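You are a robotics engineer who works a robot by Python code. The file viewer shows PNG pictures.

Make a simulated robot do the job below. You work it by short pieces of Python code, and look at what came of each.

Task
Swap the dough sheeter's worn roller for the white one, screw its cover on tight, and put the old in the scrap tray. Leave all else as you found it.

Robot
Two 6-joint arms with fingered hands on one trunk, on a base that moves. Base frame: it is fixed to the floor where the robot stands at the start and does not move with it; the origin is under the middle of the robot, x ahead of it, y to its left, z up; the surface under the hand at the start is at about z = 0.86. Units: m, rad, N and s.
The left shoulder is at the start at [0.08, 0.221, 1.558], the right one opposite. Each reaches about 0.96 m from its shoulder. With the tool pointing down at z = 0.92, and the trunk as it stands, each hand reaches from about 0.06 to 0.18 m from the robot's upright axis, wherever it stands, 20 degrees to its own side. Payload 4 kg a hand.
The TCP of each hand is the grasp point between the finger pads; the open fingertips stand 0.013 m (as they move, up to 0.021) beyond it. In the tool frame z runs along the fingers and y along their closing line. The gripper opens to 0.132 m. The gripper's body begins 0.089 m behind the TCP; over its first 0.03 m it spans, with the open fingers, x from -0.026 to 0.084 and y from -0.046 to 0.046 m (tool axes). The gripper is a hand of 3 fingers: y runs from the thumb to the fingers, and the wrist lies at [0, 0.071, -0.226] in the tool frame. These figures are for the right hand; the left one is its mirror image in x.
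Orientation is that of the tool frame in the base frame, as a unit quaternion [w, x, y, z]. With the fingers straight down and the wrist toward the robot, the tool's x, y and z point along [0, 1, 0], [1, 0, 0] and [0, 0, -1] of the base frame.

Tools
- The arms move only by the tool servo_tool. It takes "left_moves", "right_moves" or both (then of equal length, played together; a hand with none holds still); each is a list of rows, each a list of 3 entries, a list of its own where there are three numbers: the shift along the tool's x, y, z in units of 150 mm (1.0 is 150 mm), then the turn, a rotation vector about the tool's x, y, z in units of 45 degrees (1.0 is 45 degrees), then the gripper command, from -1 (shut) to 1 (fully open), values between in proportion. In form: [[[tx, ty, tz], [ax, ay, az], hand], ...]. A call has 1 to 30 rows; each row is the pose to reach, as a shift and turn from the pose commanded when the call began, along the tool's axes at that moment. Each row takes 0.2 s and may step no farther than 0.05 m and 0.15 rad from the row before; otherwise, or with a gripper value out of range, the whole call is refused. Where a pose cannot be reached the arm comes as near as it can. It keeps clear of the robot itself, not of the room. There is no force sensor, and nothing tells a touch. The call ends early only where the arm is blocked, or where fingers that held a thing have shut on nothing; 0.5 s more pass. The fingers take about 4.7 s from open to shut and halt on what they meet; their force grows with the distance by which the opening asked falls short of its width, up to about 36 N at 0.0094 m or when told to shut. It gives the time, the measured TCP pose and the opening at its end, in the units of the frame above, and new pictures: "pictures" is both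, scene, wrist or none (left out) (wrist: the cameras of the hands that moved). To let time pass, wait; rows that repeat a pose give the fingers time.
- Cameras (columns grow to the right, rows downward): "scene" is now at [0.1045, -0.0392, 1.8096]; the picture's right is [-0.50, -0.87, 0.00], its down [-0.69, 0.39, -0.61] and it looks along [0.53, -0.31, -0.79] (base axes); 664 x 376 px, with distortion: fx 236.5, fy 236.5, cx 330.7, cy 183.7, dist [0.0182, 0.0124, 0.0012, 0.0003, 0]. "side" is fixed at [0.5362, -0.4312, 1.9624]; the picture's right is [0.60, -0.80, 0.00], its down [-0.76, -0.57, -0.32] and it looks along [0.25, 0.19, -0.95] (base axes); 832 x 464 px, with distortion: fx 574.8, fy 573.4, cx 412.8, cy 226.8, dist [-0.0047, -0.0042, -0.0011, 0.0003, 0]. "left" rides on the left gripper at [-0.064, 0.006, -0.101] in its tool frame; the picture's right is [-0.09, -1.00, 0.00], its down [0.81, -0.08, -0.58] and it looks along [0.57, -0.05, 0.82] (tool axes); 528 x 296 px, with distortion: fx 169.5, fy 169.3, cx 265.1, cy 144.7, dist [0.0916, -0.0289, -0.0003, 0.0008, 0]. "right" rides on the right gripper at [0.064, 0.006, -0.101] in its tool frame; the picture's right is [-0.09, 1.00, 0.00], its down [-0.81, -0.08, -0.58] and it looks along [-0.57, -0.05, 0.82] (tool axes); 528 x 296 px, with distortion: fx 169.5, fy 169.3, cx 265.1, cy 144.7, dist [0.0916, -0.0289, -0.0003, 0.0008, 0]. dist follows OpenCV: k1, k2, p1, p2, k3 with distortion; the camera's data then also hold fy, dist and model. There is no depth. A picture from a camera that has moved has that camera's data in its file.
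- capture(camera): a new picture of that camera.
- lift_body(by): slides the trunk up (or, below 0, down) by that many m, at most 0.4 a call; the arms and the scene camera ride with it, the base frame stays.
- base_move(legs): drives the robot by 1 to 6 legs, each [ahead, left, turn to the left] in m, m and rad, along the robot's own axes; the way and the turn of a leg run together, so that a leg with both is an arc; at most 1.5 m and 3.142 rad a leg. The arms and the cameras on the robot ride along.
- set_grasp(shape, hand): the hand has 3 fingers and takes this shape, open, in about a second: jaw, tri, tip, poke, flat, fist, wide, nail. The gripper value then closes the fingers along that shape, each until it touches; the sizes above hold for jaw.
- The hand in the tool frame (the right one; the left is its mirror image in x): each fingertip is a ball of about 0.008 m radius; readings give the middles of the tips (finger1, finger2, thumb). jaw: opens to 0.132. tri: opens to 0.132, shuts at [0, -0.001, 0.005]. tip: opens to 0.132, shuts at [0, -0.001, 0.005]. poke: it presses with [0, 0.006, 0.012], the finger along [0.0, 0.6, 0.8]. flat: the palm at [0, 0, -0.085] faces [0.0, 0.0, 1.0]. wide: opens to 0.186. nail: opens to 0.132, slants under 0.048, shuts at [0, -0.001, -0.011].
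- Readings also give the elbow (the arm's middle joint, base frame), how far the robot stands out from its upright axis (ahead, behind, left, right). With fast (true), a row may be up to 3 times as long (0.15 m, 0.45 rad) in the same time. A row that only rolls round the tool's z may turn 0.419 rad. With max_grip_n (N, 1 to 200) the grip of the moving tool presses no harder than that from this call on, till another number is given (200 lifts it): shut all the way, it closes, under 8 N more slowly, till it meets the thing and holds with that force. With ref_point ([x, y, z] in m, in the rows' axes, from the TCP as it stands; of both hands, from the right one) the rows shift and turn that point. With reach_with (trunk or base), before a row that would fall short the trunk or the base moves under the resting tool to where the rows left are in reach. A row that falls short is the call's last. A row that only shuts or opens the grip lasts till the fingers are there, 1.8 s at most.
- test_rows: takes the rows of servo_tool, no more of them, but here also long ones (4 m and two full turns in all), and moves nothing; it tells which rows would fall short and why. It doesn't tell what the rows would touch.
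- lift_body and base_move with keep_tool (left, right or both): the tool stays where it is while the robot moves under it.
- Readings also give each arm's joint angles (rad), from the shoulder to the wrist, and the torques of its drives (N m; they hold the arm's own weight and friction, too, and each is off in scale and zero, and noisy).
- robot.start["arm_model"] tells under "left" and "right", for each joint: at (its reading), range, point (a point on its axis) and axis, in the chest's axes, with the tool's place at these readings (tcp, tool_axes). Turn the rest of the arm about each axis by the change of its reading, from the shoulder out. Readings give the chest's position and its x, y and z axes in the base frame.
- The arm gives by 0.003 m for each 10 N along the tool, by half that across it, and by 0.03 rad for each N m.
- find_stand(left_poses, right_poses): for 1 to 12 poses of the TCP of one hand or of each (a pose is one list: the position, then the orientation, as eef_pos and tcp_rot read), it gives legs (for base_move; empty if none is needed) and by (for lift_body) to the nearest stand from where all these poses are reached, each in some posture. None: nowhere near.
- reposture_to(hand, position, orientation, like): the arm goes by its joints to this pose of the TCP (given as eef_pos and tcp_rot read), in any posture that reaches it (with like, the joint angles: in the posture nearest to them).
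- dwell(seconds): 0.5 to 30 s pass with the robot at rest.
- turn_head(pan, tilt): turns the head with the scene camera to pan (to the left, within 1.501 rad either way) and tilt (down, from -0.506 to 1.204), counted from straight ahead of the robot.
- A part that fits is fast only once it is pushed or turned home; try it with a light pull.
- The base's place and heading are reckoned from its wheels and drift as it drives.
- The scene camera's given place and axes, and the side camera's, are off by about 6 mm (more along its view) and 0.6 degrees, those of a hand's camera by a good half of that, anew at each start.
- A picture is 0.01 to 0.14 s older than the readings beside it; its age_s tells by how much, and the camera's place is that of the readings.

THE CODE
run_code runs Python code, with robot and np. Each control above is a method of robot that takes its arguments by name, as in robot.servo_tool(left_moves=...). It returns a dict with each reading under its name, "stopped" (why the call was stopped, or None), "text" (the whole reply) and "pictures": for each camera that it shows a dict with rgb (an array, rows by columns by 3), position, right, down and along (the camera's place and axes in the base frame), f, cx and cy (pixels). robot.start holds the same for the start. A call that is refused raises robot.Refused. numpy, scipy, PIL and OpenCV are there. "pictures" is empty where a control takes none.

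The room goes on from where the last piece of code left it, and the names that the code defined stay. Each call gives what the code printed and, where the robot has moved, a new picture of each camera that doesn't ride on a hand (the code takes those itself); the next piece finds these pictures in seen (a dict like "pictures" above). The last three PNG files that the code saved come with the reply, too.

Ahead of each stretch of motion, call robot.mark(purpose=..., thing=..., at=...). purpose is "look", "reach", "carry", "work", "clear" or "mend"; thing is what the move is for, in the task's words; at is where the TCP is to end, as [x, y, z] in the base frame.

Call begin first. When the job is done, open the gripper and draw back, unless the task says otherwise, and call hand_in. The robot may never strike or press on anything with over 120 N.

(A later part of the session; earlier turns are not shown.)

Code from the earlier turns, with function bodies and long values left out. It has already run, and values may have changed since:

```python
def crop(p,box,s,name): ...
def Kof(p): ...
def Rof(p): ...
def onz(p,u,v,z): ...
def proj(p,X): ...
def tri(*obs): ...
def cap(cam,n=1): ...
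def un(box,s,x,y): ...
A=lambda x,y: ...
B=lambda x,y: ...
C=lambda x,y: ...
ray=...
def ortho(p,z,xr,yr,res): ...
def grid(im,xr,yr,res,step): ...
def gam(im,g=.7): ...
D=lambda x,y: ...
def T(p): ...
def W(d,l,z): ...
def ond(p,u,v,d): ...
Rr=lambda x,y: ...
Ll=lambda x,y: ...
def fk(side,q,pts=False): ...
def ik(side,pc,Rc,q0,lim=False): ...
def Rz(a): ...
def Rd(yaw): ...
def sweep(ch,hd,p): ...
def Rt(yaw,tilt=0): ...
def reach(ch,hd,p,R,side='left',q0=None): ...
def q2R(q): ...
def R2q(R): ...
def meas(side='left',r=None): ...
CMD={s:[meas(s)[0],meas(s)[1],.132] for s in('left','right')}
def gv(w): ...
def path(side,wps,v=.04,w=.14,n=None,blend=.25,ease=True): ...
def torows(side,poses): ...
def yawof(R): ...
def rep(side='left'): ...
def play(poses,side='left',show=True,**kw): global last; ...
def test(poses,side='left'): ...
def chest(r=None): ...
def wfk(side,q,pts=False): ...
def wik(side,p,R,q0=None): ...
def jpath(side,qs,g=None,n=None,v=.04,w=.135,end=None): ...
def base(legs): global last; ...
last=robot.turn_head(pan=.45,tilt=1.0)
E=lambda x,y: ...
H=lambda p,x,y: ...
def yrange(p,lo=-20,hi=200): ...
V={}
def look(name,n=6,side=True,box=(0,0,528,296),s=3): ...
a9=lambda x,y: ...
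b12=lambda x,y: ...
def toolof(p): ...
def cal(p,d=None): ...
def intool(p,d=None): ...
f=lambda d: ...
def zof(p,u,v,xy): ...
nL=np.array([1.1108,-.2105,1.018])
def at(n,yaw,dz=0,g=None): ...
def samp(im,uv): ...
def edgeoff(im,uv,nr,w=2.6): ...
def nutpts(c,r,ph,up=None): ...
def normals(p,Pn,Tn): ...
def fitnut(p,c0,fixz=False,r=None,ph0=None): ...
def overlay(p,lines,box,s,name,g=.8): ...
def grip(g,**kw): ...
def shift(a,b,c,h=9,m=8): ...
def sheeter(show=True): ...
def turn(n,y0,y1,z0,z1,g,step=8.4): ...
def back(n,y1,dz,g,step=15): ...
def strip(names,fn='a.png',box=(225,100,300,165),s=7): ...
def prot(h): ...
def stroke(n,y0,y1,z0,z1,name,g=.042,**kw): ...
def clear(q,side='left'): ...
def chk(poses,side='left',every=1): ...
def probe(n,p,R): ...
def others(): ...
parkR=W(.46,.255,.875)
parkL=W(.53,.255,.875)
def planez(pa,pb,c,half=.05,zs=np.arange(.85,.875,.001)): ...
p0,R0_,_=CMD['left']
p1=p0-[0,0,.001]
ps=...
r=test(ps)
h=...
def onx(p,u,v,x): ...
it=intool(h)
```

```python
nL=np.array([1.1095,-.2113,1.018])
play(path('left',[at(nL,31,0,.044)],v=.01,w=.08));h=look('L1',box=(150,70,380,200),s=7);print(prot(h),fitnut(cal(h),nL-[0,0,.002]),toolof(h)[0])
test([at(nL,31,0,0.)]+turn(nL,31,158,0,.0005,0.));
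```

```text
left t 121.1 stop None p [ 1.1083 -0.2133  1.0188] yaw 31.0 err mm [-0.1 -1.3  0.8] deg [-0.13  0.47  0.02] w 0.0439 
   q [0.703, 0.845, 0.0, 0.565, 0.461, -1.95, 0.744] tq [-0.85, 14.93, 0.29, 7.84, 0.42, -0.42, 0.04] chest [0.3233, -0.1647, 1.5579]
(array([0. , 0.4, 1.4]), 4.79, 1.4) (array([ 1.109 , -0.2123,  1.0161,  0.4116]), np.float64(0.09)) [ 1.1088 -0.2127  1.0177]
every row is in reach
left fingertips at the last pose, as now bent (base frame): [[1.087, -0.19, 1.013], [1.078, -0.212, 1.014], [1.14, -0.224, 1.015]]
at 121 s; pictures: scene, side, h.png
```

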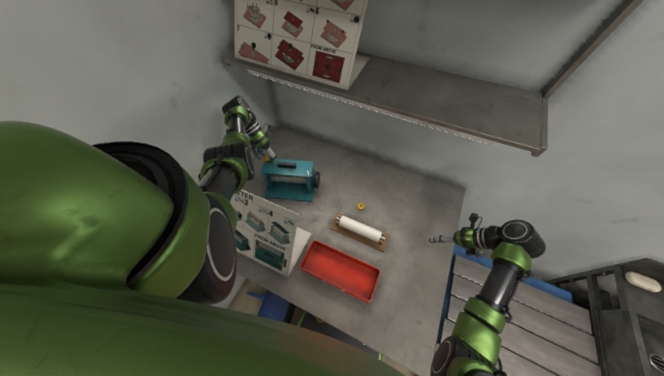

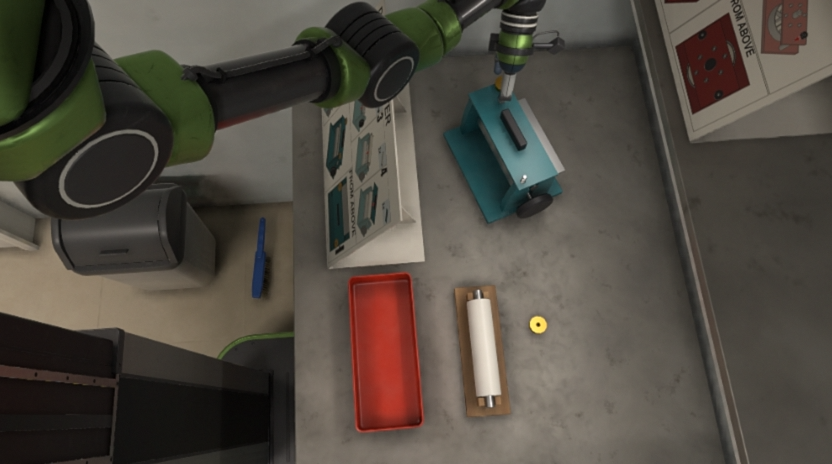

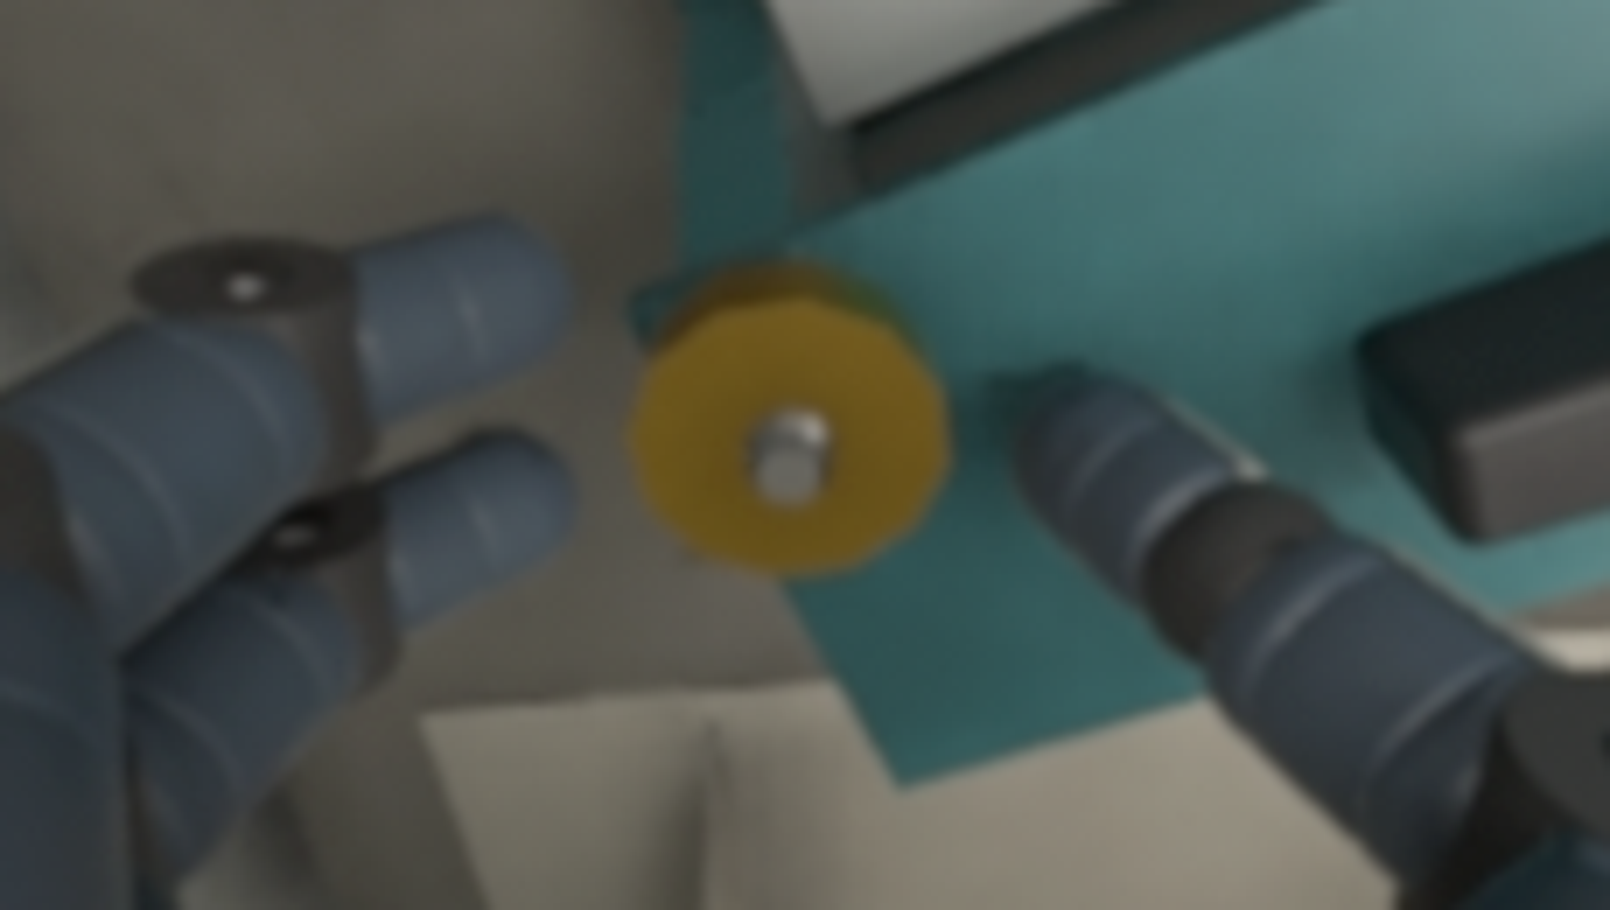

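```python
robot.mark(purpose='work',thing='left cover nut (unscrew)',at=list(map(float,nL)))
nL=np.array([1.1093,-.2117,1.018])
play([at(nL,31,0,0.)]+turn(nL,31,158,0,0,0.));h=look('Lc1',4);print(prot(h),last['left_fingertips']);o=sheeter()
if np.abs(o['FR'][0]).max()<2 and np.abs(o['BR'][0]).max()<2 and not last['stopped']:
    stroke(nL,31,158,0,0,'Lc2');sheeter();strip(['Lc1','Lc2o','Lc2'])
```

```text
left t 126.3 stop None p [ 1.1109 -0.2131  1.0176] yaw 158.0 err mm [ 0.4 -0.9 -0.4] deg [-0.03 -0.16 -0.02] w 0.023 
   q [0.646, 0.374, 0.0, 1.374, 0.131, -1.054, 2.941] tq [-1.15, 11.36, 0.24, 9.86, 0.57, 0.28, 0.18] chest [0.3233, -0.1642, 1.5579]
(array([-0.1,  1.6, -0.2]), 4.12, 3.7) [[-0.0121, 0.0182, 0.0041], [0.0118, 0.018, 0.0051], [-0.0008, -0.0194, 0.0034]]
sheeter shift mm {'FR': (array([0., 0.]), 1.0), 'BR': (array([0., 0.]), 1.0), 'FL': (array([0.3, 0.6]), 0.99)}
Lc2 open (array([0.5, 1.3, 0.9]), 4.27, 26.3) err [-0.3 -0.   0.9]
left t 135.2 stop None p [ 1.1107 -0.2122  1.0184] yaw 158.2 err mm [ 0.2 -0.   0.4] deg [-0.06  0.09  0.24] w 0.0252 
   q [0.646, 0.374, 0.0, 1.372, 0.127, -1.056, 2.948] tq [-1.29, 12.24, 0.1, 9.94, 0.86, 0.15, 0.25] chest [0.3235, -0.1643, 1.5579]
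Lc2 (array([ 0.3,  1.5, -0.6]), 3.21, 27.7) [[-0.0122, 0.0182, 0.0039], [0.012, 0.018, 0.0038], [-0.0006, -0.0192, 0.0025]]
sheeter shift mm {'FR': (array([0., 0.]), 1.0), 'BR': (array([0., 0.]), 1.0), 'FL': (array([0.3, 0.6]), 0.99)}
at 135 s; pictures: scene, side, h.png, a.png
```

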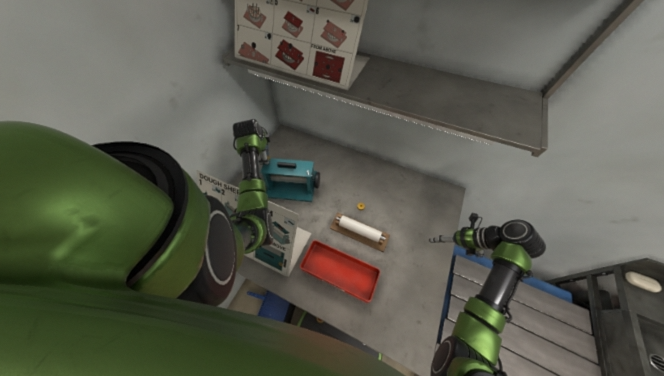

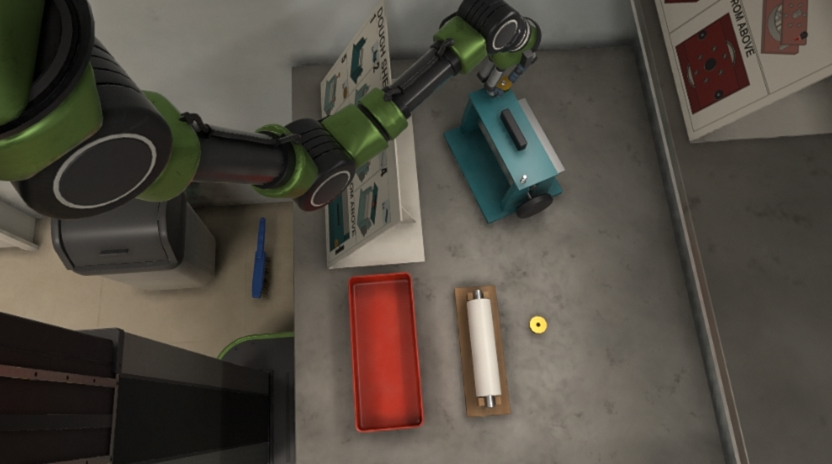

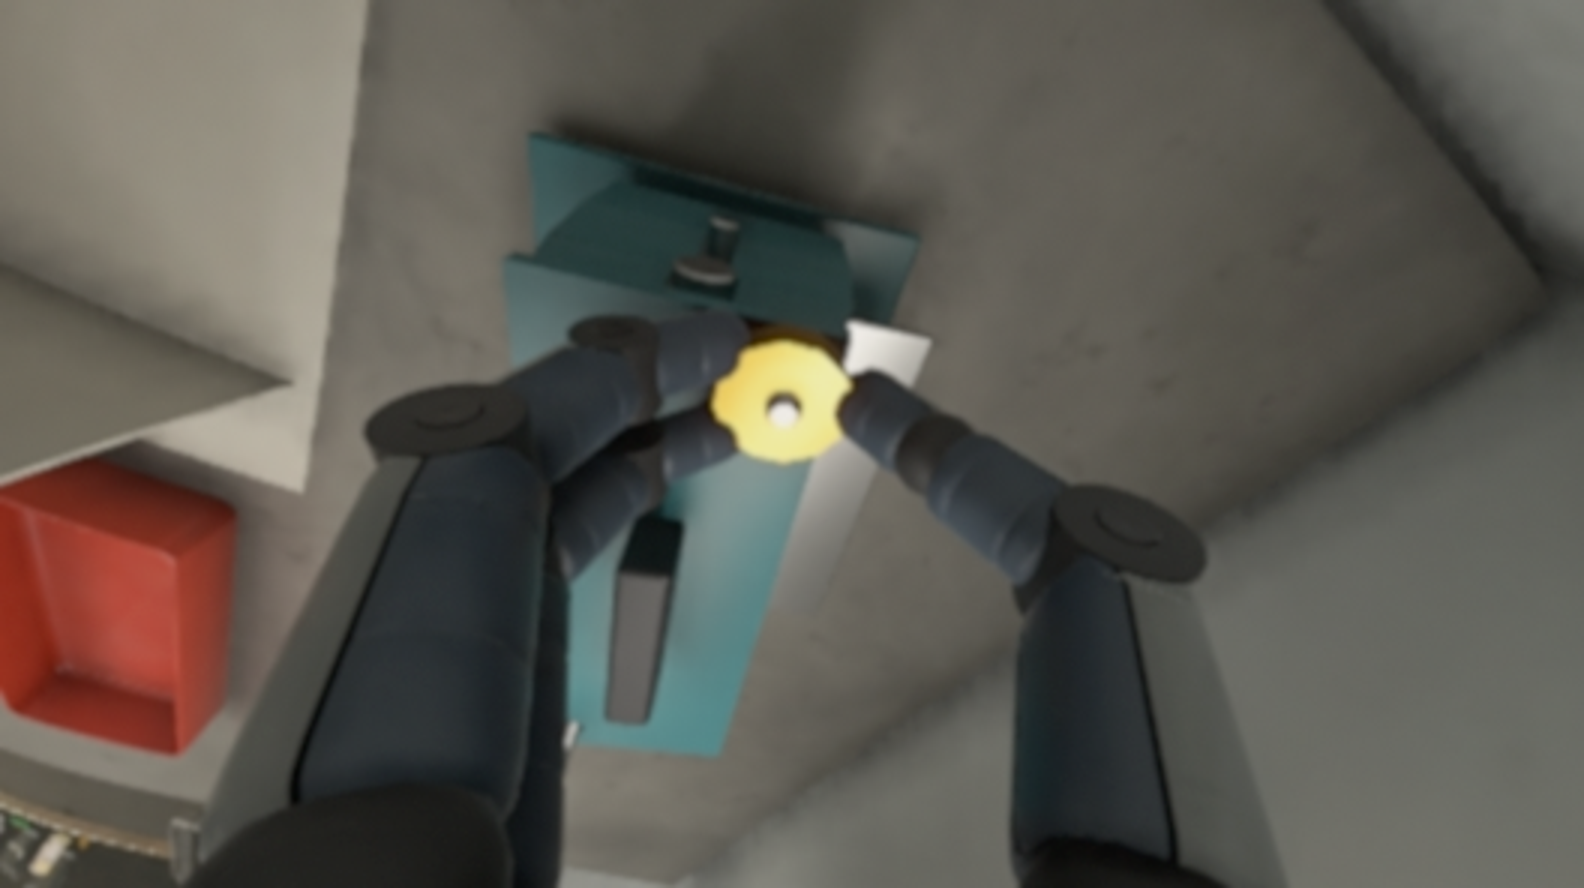

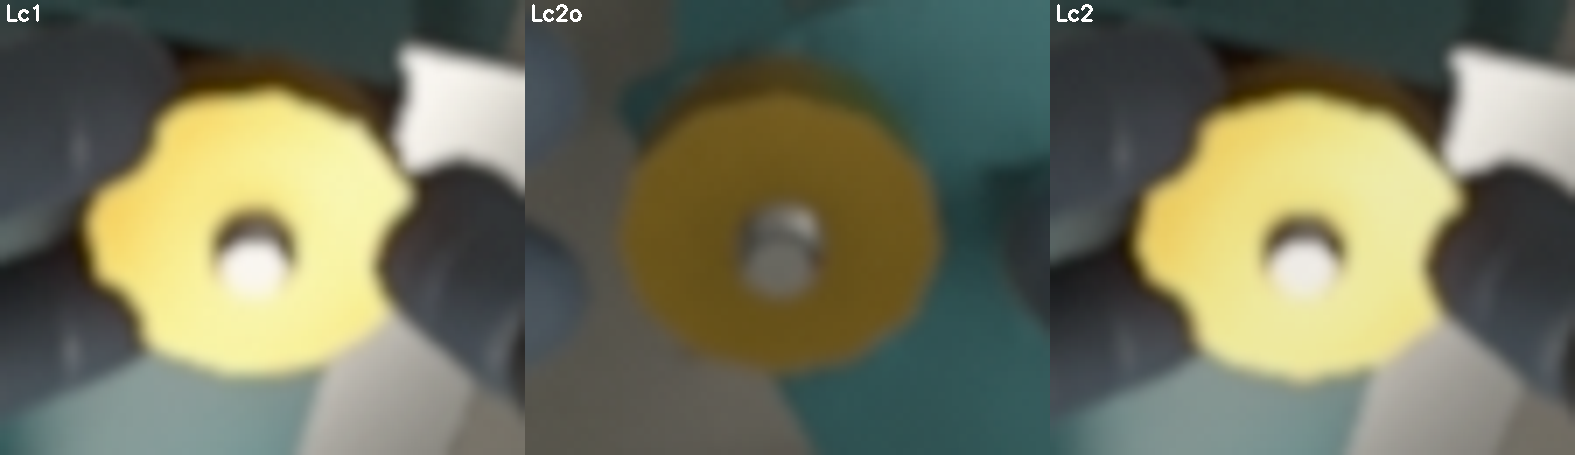

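```python
names=[];pv=3.5
for i in range(3,10):
    z0=.00035*(i-2);z1=z0+(.0007 if i<8 else .0025)
    h=stroke(nL,31,158,z0,z1,'Lc%d'%i);names.append('Lc%d'%i);pn=prot(h)[1]
    if pv-pn>1.3 or last['stopped']: break
    pv=pn
sheeter();strip(names[-6:])
```

```text
Lc3 open (array([0.6, 1.6, 0.9]), 3.87, 17.4) err [-0.1 -0.2 -0.5]
left t 144.1 stop None p [ 1.1117 -0.212   1.0187] yaw 158.0 err mm [ 1.2  0.2 -0.4] deg [-0.13  0.19 -0.02] w 0.0251 
   q [0.646, 0.375, 0.0, 1.372, 0.133, -1.061, 2.944] tq [-0.85, 10.89, 0.17, 10.13, 0.18, -0.17, 0.15] chest [0.3236, -0.1649, 1.5587]
Lc3 (array([ 0.1,  1.5, -0.4]), 3.34, 16.0) [[-0.0125, 0.019, 0.0056], [0.012, 0.019, 0.0041], [0.0002, -0.019, 0.0027]]
Lc4 open (array([0.7, 1.4, 0.9]), 3.36, 8.6) err [ 0.4 -1.2  0.3]
left t 152.9 stop None p [ 1.1104 -0.2142  1.0182] yaw 157.8 err mm [-0.1 -2.  -1.2] deg [-0.09 -0.06 -0.17] w 0.0248 
   q [0.648, 0.374, 0.0, 1.375, 0.134, -1.058, 2.939] tq [0.32, 11.82, -0.04, 9.7, -0.23, 0.19, 0.0] chest [0.3228, -0.1632, 1.5576]
Lc4 (array([-0.8,  1.3, -1.2]), 2.76, 9.5) [[-0.0117, 0.0193, 0.0053], [0.0115, 0.017, 0.0045], [0.0004, -0.0186, 0.0032]]
Lc5 open (array([0.6, 1.4, 0.9]), 3.02, 0.1) err [ 1.2 -0.7  0.7]
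left t 161.5 stop None p [ 1.1123 -0.2113  1.0188] yaw 157.8 err mm [ 1.8  0.9 -1. ] deg [ 0.06 -0.09 -0.17] w 0.0249 
   q [0.649, 0.374, 0.0, 1.375, 0.134, -1.059, 2.936] tq [-2.33, 11.29, 0.17, 10.4, 1.04, 0.17, 0.4] chest [0.323, -0.1634, 1.5589]
Lc5 (array([ 1.6,  1.5, -1. ]), 2.33, 5.5) [[-0.0126, 0.0166, 0.0043], [0.0123, 0.0191, 0.0041], [-0.0002, -0.019, 0.0025]]
Lc6 open (array([-0.3,  0.9,  0.1]), 2.6, 1.8) err [0.6 0.7 1.4]
left t 170.3 stop None p [ 1.1109 -0.213   1.0203] yaw 158.4 err mm [ 0.4 -0.8  0.2] deg [-0.41 -0.    0.4 ] w 0.0243 
   q [0.648, 0.372, 0.0, 1.381, 0.133, -1.059, 2.948] tq [0.46, 12.3, 0.04, 11.05, -0.4, 0.02, -0.07] chest [0.3237, -0.1649, 1.5571]
Lc6 (array([ 0.1,  1.7, -0.7]), 1.98, 3.2) [[-0.0115, 0.0181, 0.0034], [0.0122, 0.0182, 0.0055], [-0.0003, -0.0181, 0.0029]]
Lc7 open (array([0.5, 1.7, 0.4]), 2.13, 25.2) err [-0.5  0.4  0.9]
left t 179.0 stop None p [ 1.1112 -0.2122  1.0183] yaw 158.0 err mm [ 0.7 -0.  -2.2] deg [-0.1  -0.06 -0.02] w 0.0257 
   q [0.648, 0.372, 0.0, 1.381, 0.133, -1.061, 2.943] tq [0.21, 11.29, 0.13, 10.48, -0.43, 0.04, -0.06] chest [0.3241, -0.1632, 1.5587]
Lc7 (array([-0.2,  1.7, -0.8]), 1.58, 26.6) [[-0.0116, 0.0196, 0.0041], [0.0127, 0.0177, 0.0045], [0.0003, -0.0178, 0.0025]]
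Lc8 open (array([0.4, 1.5, 0.6]), 1.69, 18.3) err [0.7 0.2 0.7]
left t 187.8 stop None p [ 1.111  -0.2133  1.0216] yaw 158.1 err mm [ 0.5 -1.1 -1. ] deg [-0.09 -0.06  0.08] w 0.0246 
   q [0.646, 0.372, 0.0, 1.384, 0.129, -1.065, 2.946] tq [-0.01, 12.56, 0.21, 11.6, -0.27, 0.0, -0.01] chest [0.3245, -0.1638, 1.5575]
Lc8 (array([-0.2,  2.1, -0.6]), 0.6, 16.9) [[-0.0122, 0.0202, 0.0043], [0.011, 0.0184, 0.0037], [0.0004, -0.0184, 0.0033]]
Lc9 open (array([-0.1,  1. ,  0.2]), 1.12, 10.0) err [0.1 1.2 0.6]
left t 196.7 stop None p [ 1.1104 -0.213   1.0234] yaw 157.8 err mm [-0.1 -0.8  0.5] deg [-0.35 -0.1  -0.17] w 0.0261 
   q [0.649, 0.372, 0.0, 1.389, 0.14, -1.072, 2.939] tq [0.3, 10.21, 0.15, 9.07, -0.31, 0.0, -0.06] chest [0.3228, -0.1647, 1.5574]
Lc9 (array([-0.7,  1.4, -1.2]), -2.85, 8.2) [[-0.012, 0.0194, 0.0042], [0.0125, 0.017, 0.0045], [-0.0005, -0.0207, 0.0033]]
sheeter shift mm {'FR': (array([0., 0.]), 1.0), 'BR': (array([0., 0.]), 1.0), 'FL': (array([0.5, 0.3]), 0.99)}
at 197 s; pictures: scene, side, h.png, a.png
```

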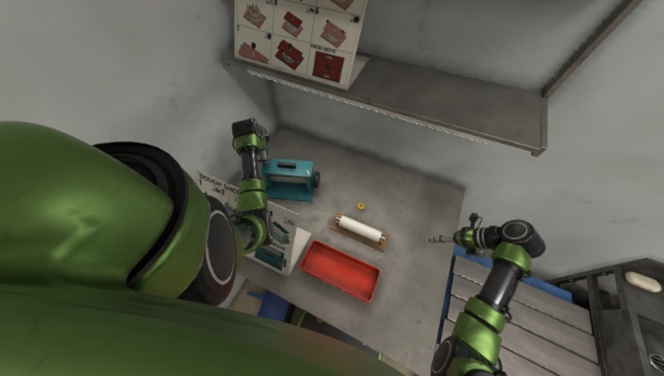

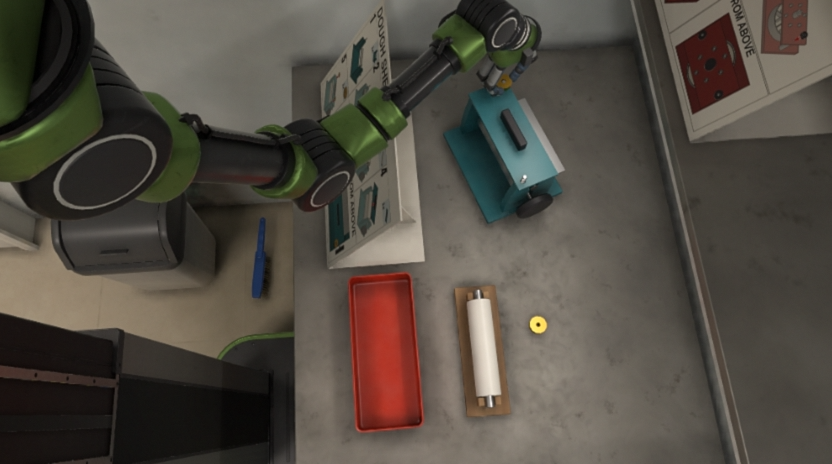

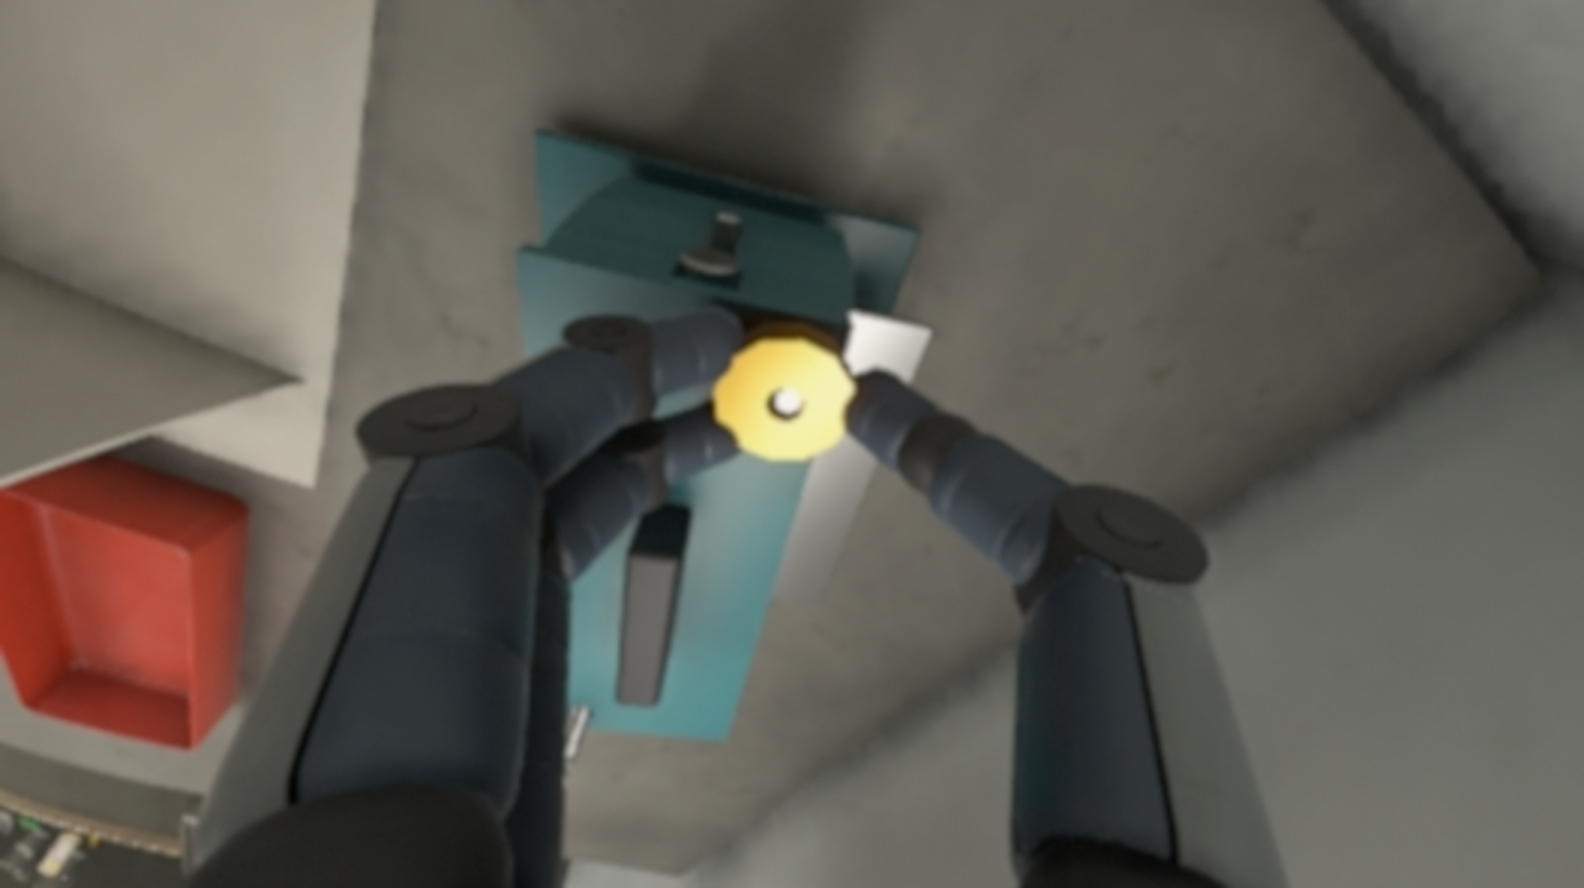

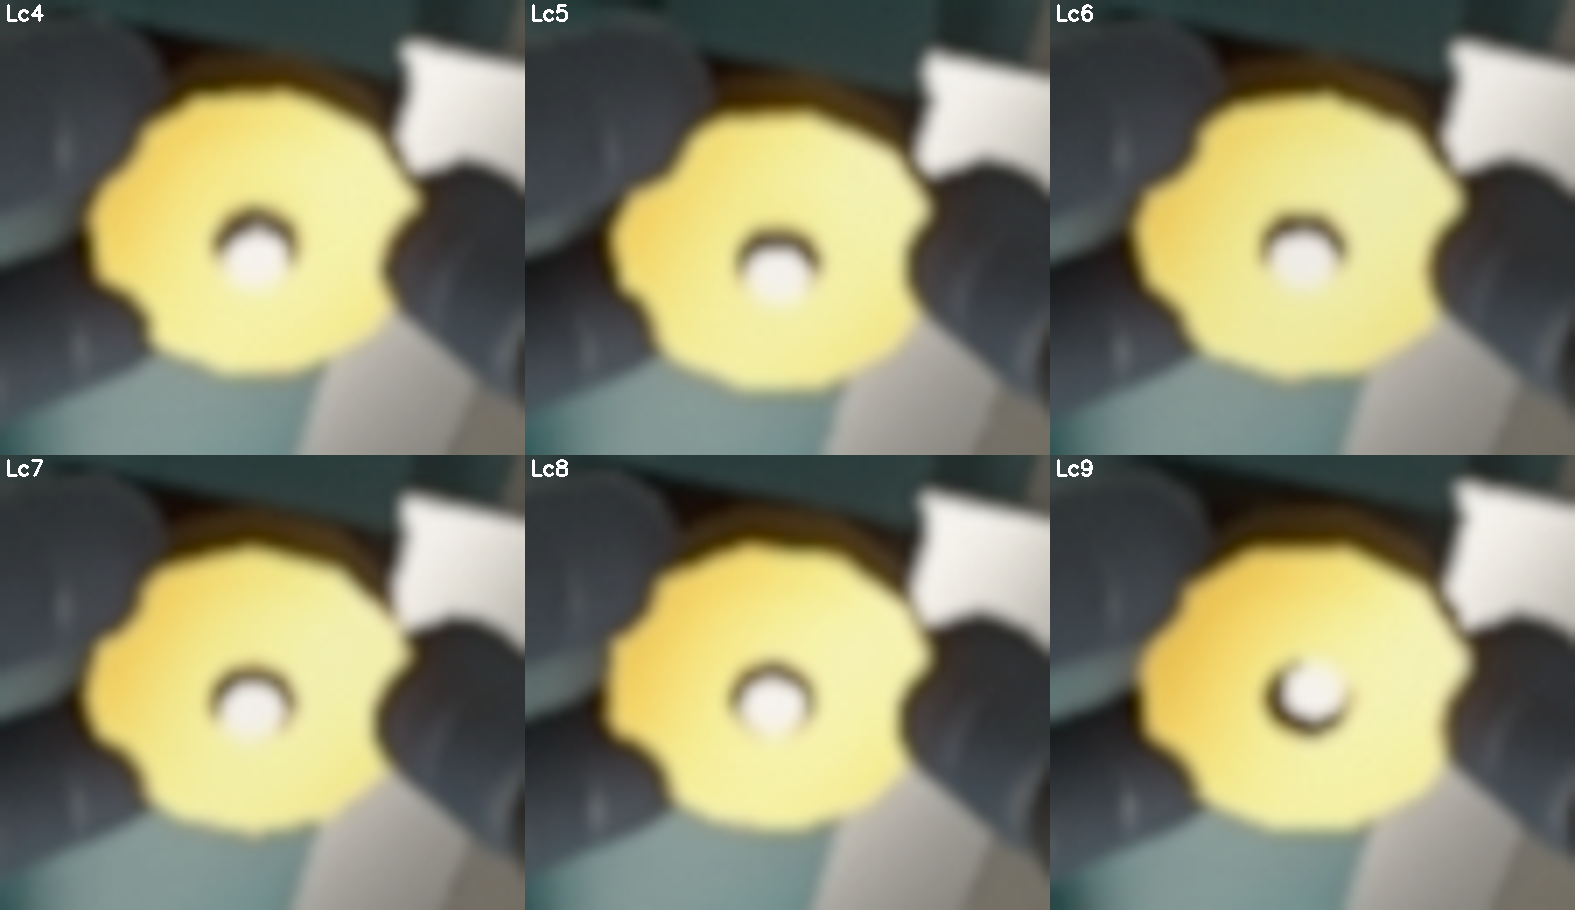

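```python
robot.mark(purpose='carry',thing='left cover nut',at=list(map(float,parkL)))
p0,R0_,_=CMD['left']
play([(p0+[0,0,z],R0_,0.) for z in (.002,.005,.009,.014,.020,.026)])
h=look('nL_up',box=(150,70,380,200),s=7);print(fitnut(intool(h),np.array([0,.001,0])),last['left_fingertips']);sheeter();
ps=path('left',[(W(.435,.65,1.062),Rd(150)),(W(.49,.32,1.055),Rd(112)),(parkL+[0,0,.07],Rd(100)),(parkL+[0,0,.012],Rd(100))],v=.04,w=.12,blend=.7)
ps+=[(parkL+[0,0,z],Rd(100),0.) for z in (.005,.001,-.0005)]
chk(ps,every=2);test(ps);
```

```text
left t 198.6 stop None p [ 1.109  -0.2108  1.0491] yaw 157.7 err mm [-1.5  1.4  0.1] deg [-0.32  0.06 -0.33] w 0.0261 
   q [0.651, 0.38, 0.0, 1.454, 0.134, -1.143, 2.946] tq [0.12, 11.02, 0.09, 9.76, 0.14, 0.28, -0.01] chest [0.3228, -0.1644, 1.5574]
(array([-0.0013,  0.0013, -0.0019,  7.2303]), np.float64(3.68)) [[-0.012, 0.0194, 0.0042], [0.0125, 0.017, 0.0045], [-0.0002, -0.0187, 0.0032]]
sheeter shift mm {'FR': (array([ 0.2, -0.2]), 1.0), 'BR': (array([0., 0.]), 1.0), 'FL': (array([0.5, 0.3]), 0.99)}
0 tcp [0.431 0.674 1.053] q [ 0.62  0.37  1.47  0.14 -1.16  2.93] mg 0.07 clr [0.043 0.095 0.119] 
2 tcp [0.443 0.602 1.061] q [ 0.51  0.31  1.59  0.18 -1.22  2.87] mg 0.13 clr [0.04  0.088 0.186] 
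4 tcp [0.456 0.526 1.059] q [ 0.37  0.26  1.65  0.19 -1.24  2.85] mg 0.15 clr [0.035 0.081 0.259] 
6 tcp [0.468 0.451 1.058] q [ 0.23  0.25  1.67  0.2  -1.25  2.84] mg 0.16 clr [0.032 0.072 0.334] 
8 tcp [0.481 0.376 1.056] q [ 0.09  0.26  1.65  0.21 -1.24  2.83] mg 0.17 clr [0.032 0.063 0.409] 
10 tcp [0.497 0.313 1.034] q [-0.02  0.29  1.54  0.23 -1.17  2.79] mg 0.22 clr [0.039 0.058 0.446] 
12 tcp [0.518 0.274 0.975] q [-0.08  0.36  1.27  0.3  -0.99  2.66] mg 0.34 clr [0.04  0.087 0.457] 
14 tcp [0.529 0.256 0.906] q [-0.11  0.45  0.91  0.4  -0.76  2.5 ] mg 0.50 clr [0.044 0.141 0.465] 
16 tcp [0.53  0.255 0.88 ] q [-0.11  0.5   0.76  0.45 -0.66  2.43] mg 0.57 clr [0.046 0.162 0.467] 
18 tcp [0.53  0.255 0.874] q [-0.11  0.51  0.72  0.47 -0.64  2.41] mg 0.59 clr [0.047 0.166 0.467] 
min clear card,shelf,wall [0.03  0.058 0.119]
every row is in reach
left fingertips at the last pose, as now bent (base frame): [[0.859, -0.557, 0.871], [0.836, -0.563, 0.871], [0.854, -0.597, 0.872]]
at 199 s; pictures: scene, side, h.png
```

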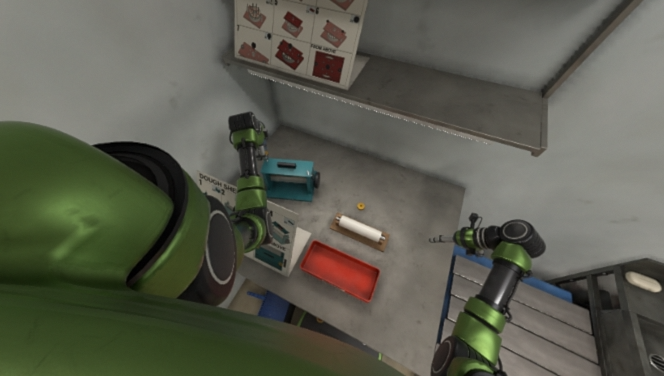

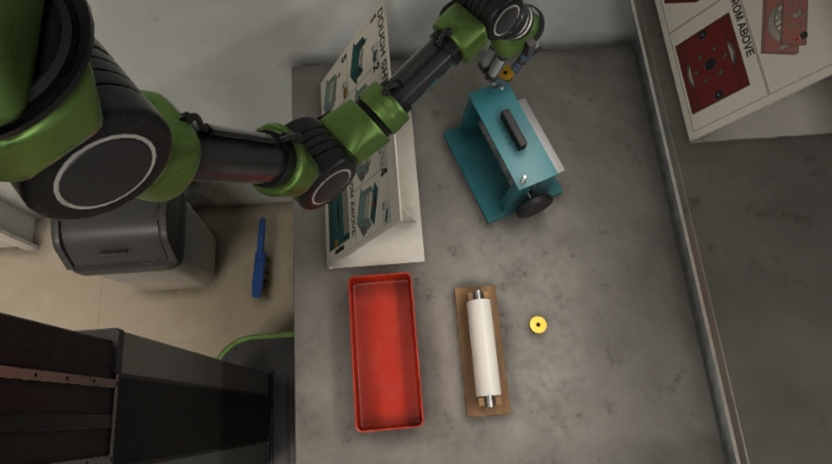

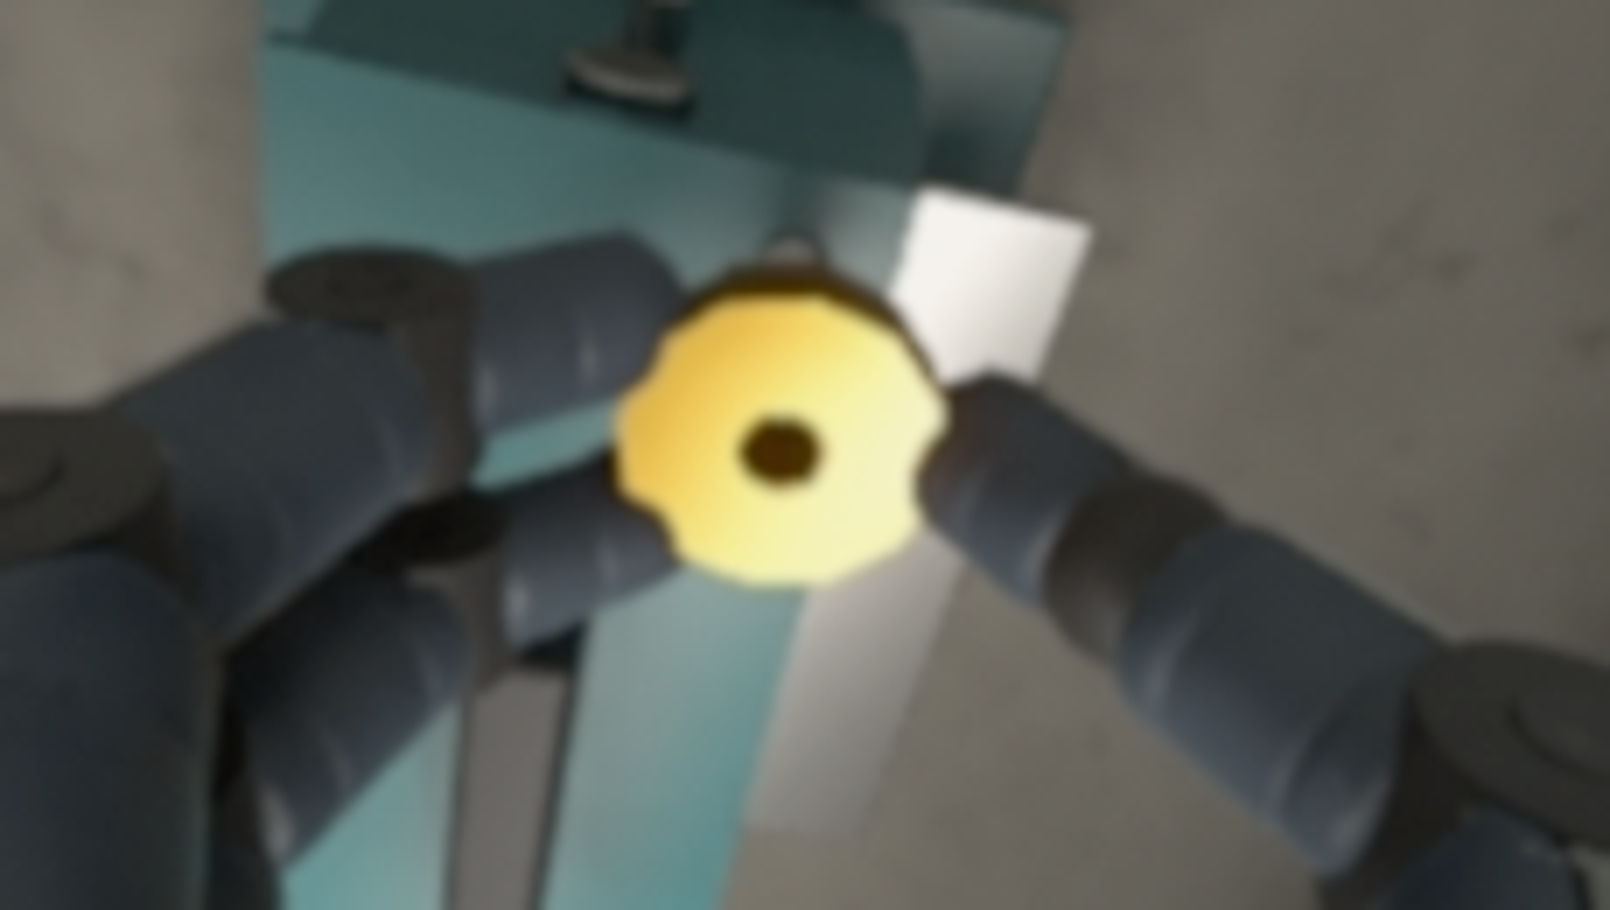

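```python
play(ps);look('pL2');print(toolof(V['pL2'])[0])
if not last['stopped']:
    robot.mark(purpose='clear',thing='left cover nut',at=list(map(float,parkL)))
    grip(.044);PL_REL=list(CMD['left']);h=look('pL3');print(fitnut(intool(h),np.array([0,.001,0])),fitnut(cal(h),meas()[0]),toolof(h)[0])
    print(fitnut(cal(h),np.array([.8009,-.5264,.876])))
```

```text
left t 203.6 stop None p [ 0.8518 -0.5782  0.8751] yaw 100.1 err mm [ 1.  -0.   0.6] deg [-0.12  0.1   0.1 ] w 0.026 
   q [-0.106, 0.485, 0.0, 0.775, 0.461, -0.656, 2.426] tq [-0.42, 12.79, 0.11, 8.26, 0.28, 0.28, -0.04] chest [0.3222, -0.1654, 1.5584]
[ 0.8512 -0.5786  0.875 ]
left t 205.0 stop None p [ 0.8518 -0.5785  0.8749] yaw 100.1 err mm [ 1.  -0.3  0.4] deg [-0.12  0.1   0.1 ] w 0.0441 
   q [-0.106, 0.485, 0.0, 0.771, 0.463, -0.656, 2.426] tq [-0.47, 12.03, 0.2, 8.42, 0.14, 0.21, 0.0] chest [0.3222, -0.1654, 1.5584]
(array([-0.0016,  0.0007, -0.0003,  8.4267]), np.float64(0.22)) (array([ 0.8527, -0.5778,  0.8752,  1.6398]), np.float64(0.22)) [ 0.8512 -0.5788  0.8749]
(array([ 0.7917, -0.5241,  0.8686, 20.7098]), np.float64(1.66))
at 205 s; pictures: scene, side, h.png
```

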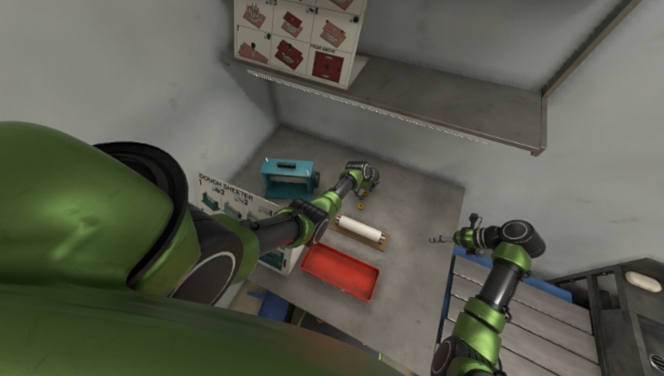

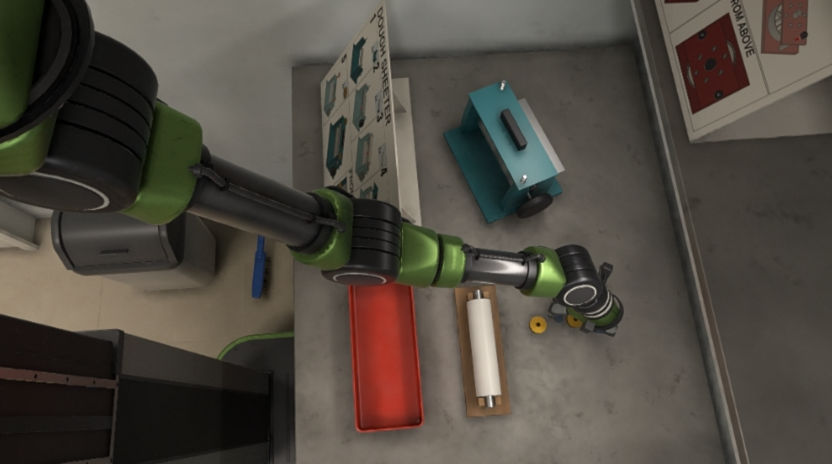

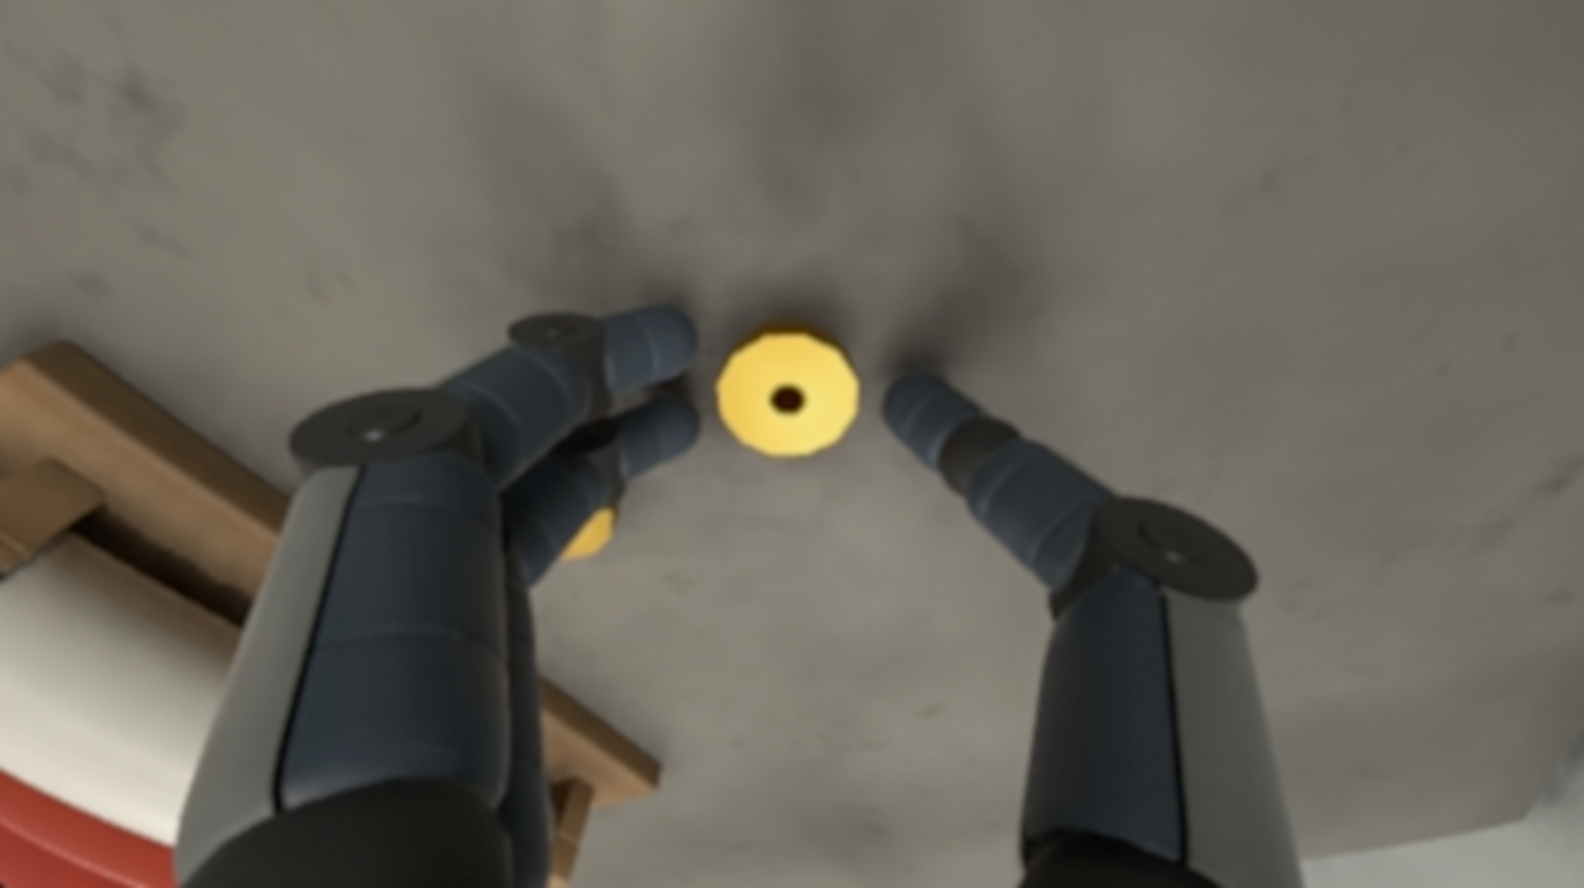

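```python
cov=np.array([1.0403,-.2817,1.0185])
for z in (0,.03,.06):
    for y in (149,150.3): probe('cov',cov+[0,0,z],Rd(y))
ps=path('left',[(parkL+[0,0,.06],Rd(100)),(W(.49,.32,1.05),Rd(112)),(W(.445,.52,1.062),Rd(138)),(cov+[0,0,.036],Rd(149.3),.04)],v=.04,w=.12,blend=.6)
chk(ps,every=20);r=test(ps+[(cov,Rd(150.3),.04),(cov+[0,0,.04],Rd(150.3),.04)])
robot.mark(purpose='reach',thing='cover',at=list(map(float,cov)))
if 'every row' in r['text']:
    play(ps);h=look('cv0');print(toolof(h)[0])
```

```text
cov [0.433 0.593 1.018]  mg 0.05 q [ 0.49  0.25  1.54  0.13 -1.11  2.95] [0.023 0.113 0.197]
cov [0.433 0.593 1.018]  mg 0.03 q [ 0.49  0.25  1.54  0.11 -1.1   2.98] [0.023 0.113 0.197]
cov [0.433 0.593 1.048]  mg 0.04 q [ 0.49  0.26  1.61  0.12 -1.19  2.96] [0.036 0.101 0.197]
cov [0.433 0.593 1.048]  mg 0.02 q [ 0.49  0.26  1.61  0.1  -1.19  2.99] [0.036 0.1   0.197]
cov [0.433 0.593 1.078]  mg 0.03 q [ 0.49  0.28  1.67  0.12 -1.27  2.97] [0.046 0.094 0.197]
cov [0.433 0.593 1.078]  mg 0.01 q [ 0.49  0.28  1.67  0.1  -1.27  2.99] [0.046 0.093 0.197]
0 tcp [0.529 0.256 0.894] q [-0.11  0.47  0.85  0.42 -0.71  2.47] mg 0.53 clr [0.045 0.151 0.466] 
12 tcp [0.433 0.593 1.054] q [ 0.49  0.27  1.62  0.12 -1.21  2.97] mg 0.03 clr [0.038 0.098 0.197] 
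min clear card,shelf,wall [0.032 0.062 0.197]
every row is in reach
left fingertips at the last pose, as now bent (base frame): [[1.021, -0.257, 1.054], [1.009, -0.277, 1.054], [1.067, -0.297, 1.055]]
left t 208.3 stop None p [ 1.0407 -0.2817  1.0563] yaw 149.1 err mm [0.4 0.  1.8] deg [-0.1  -0.06 -0.22] w 0.0417 
   q [0.494, 0.262, 0.0, 1.644, 0.122, -1.215, 2.962] tq [-0.05, 9.86, 0.18, 8.94, 0.12, 0.22, 0.04] chest [0.3214, -0.1647, 1.5574]
[ 1.0394 -0.2813  1.0569]
at 208 s; pictures: scene, side, h.png
```

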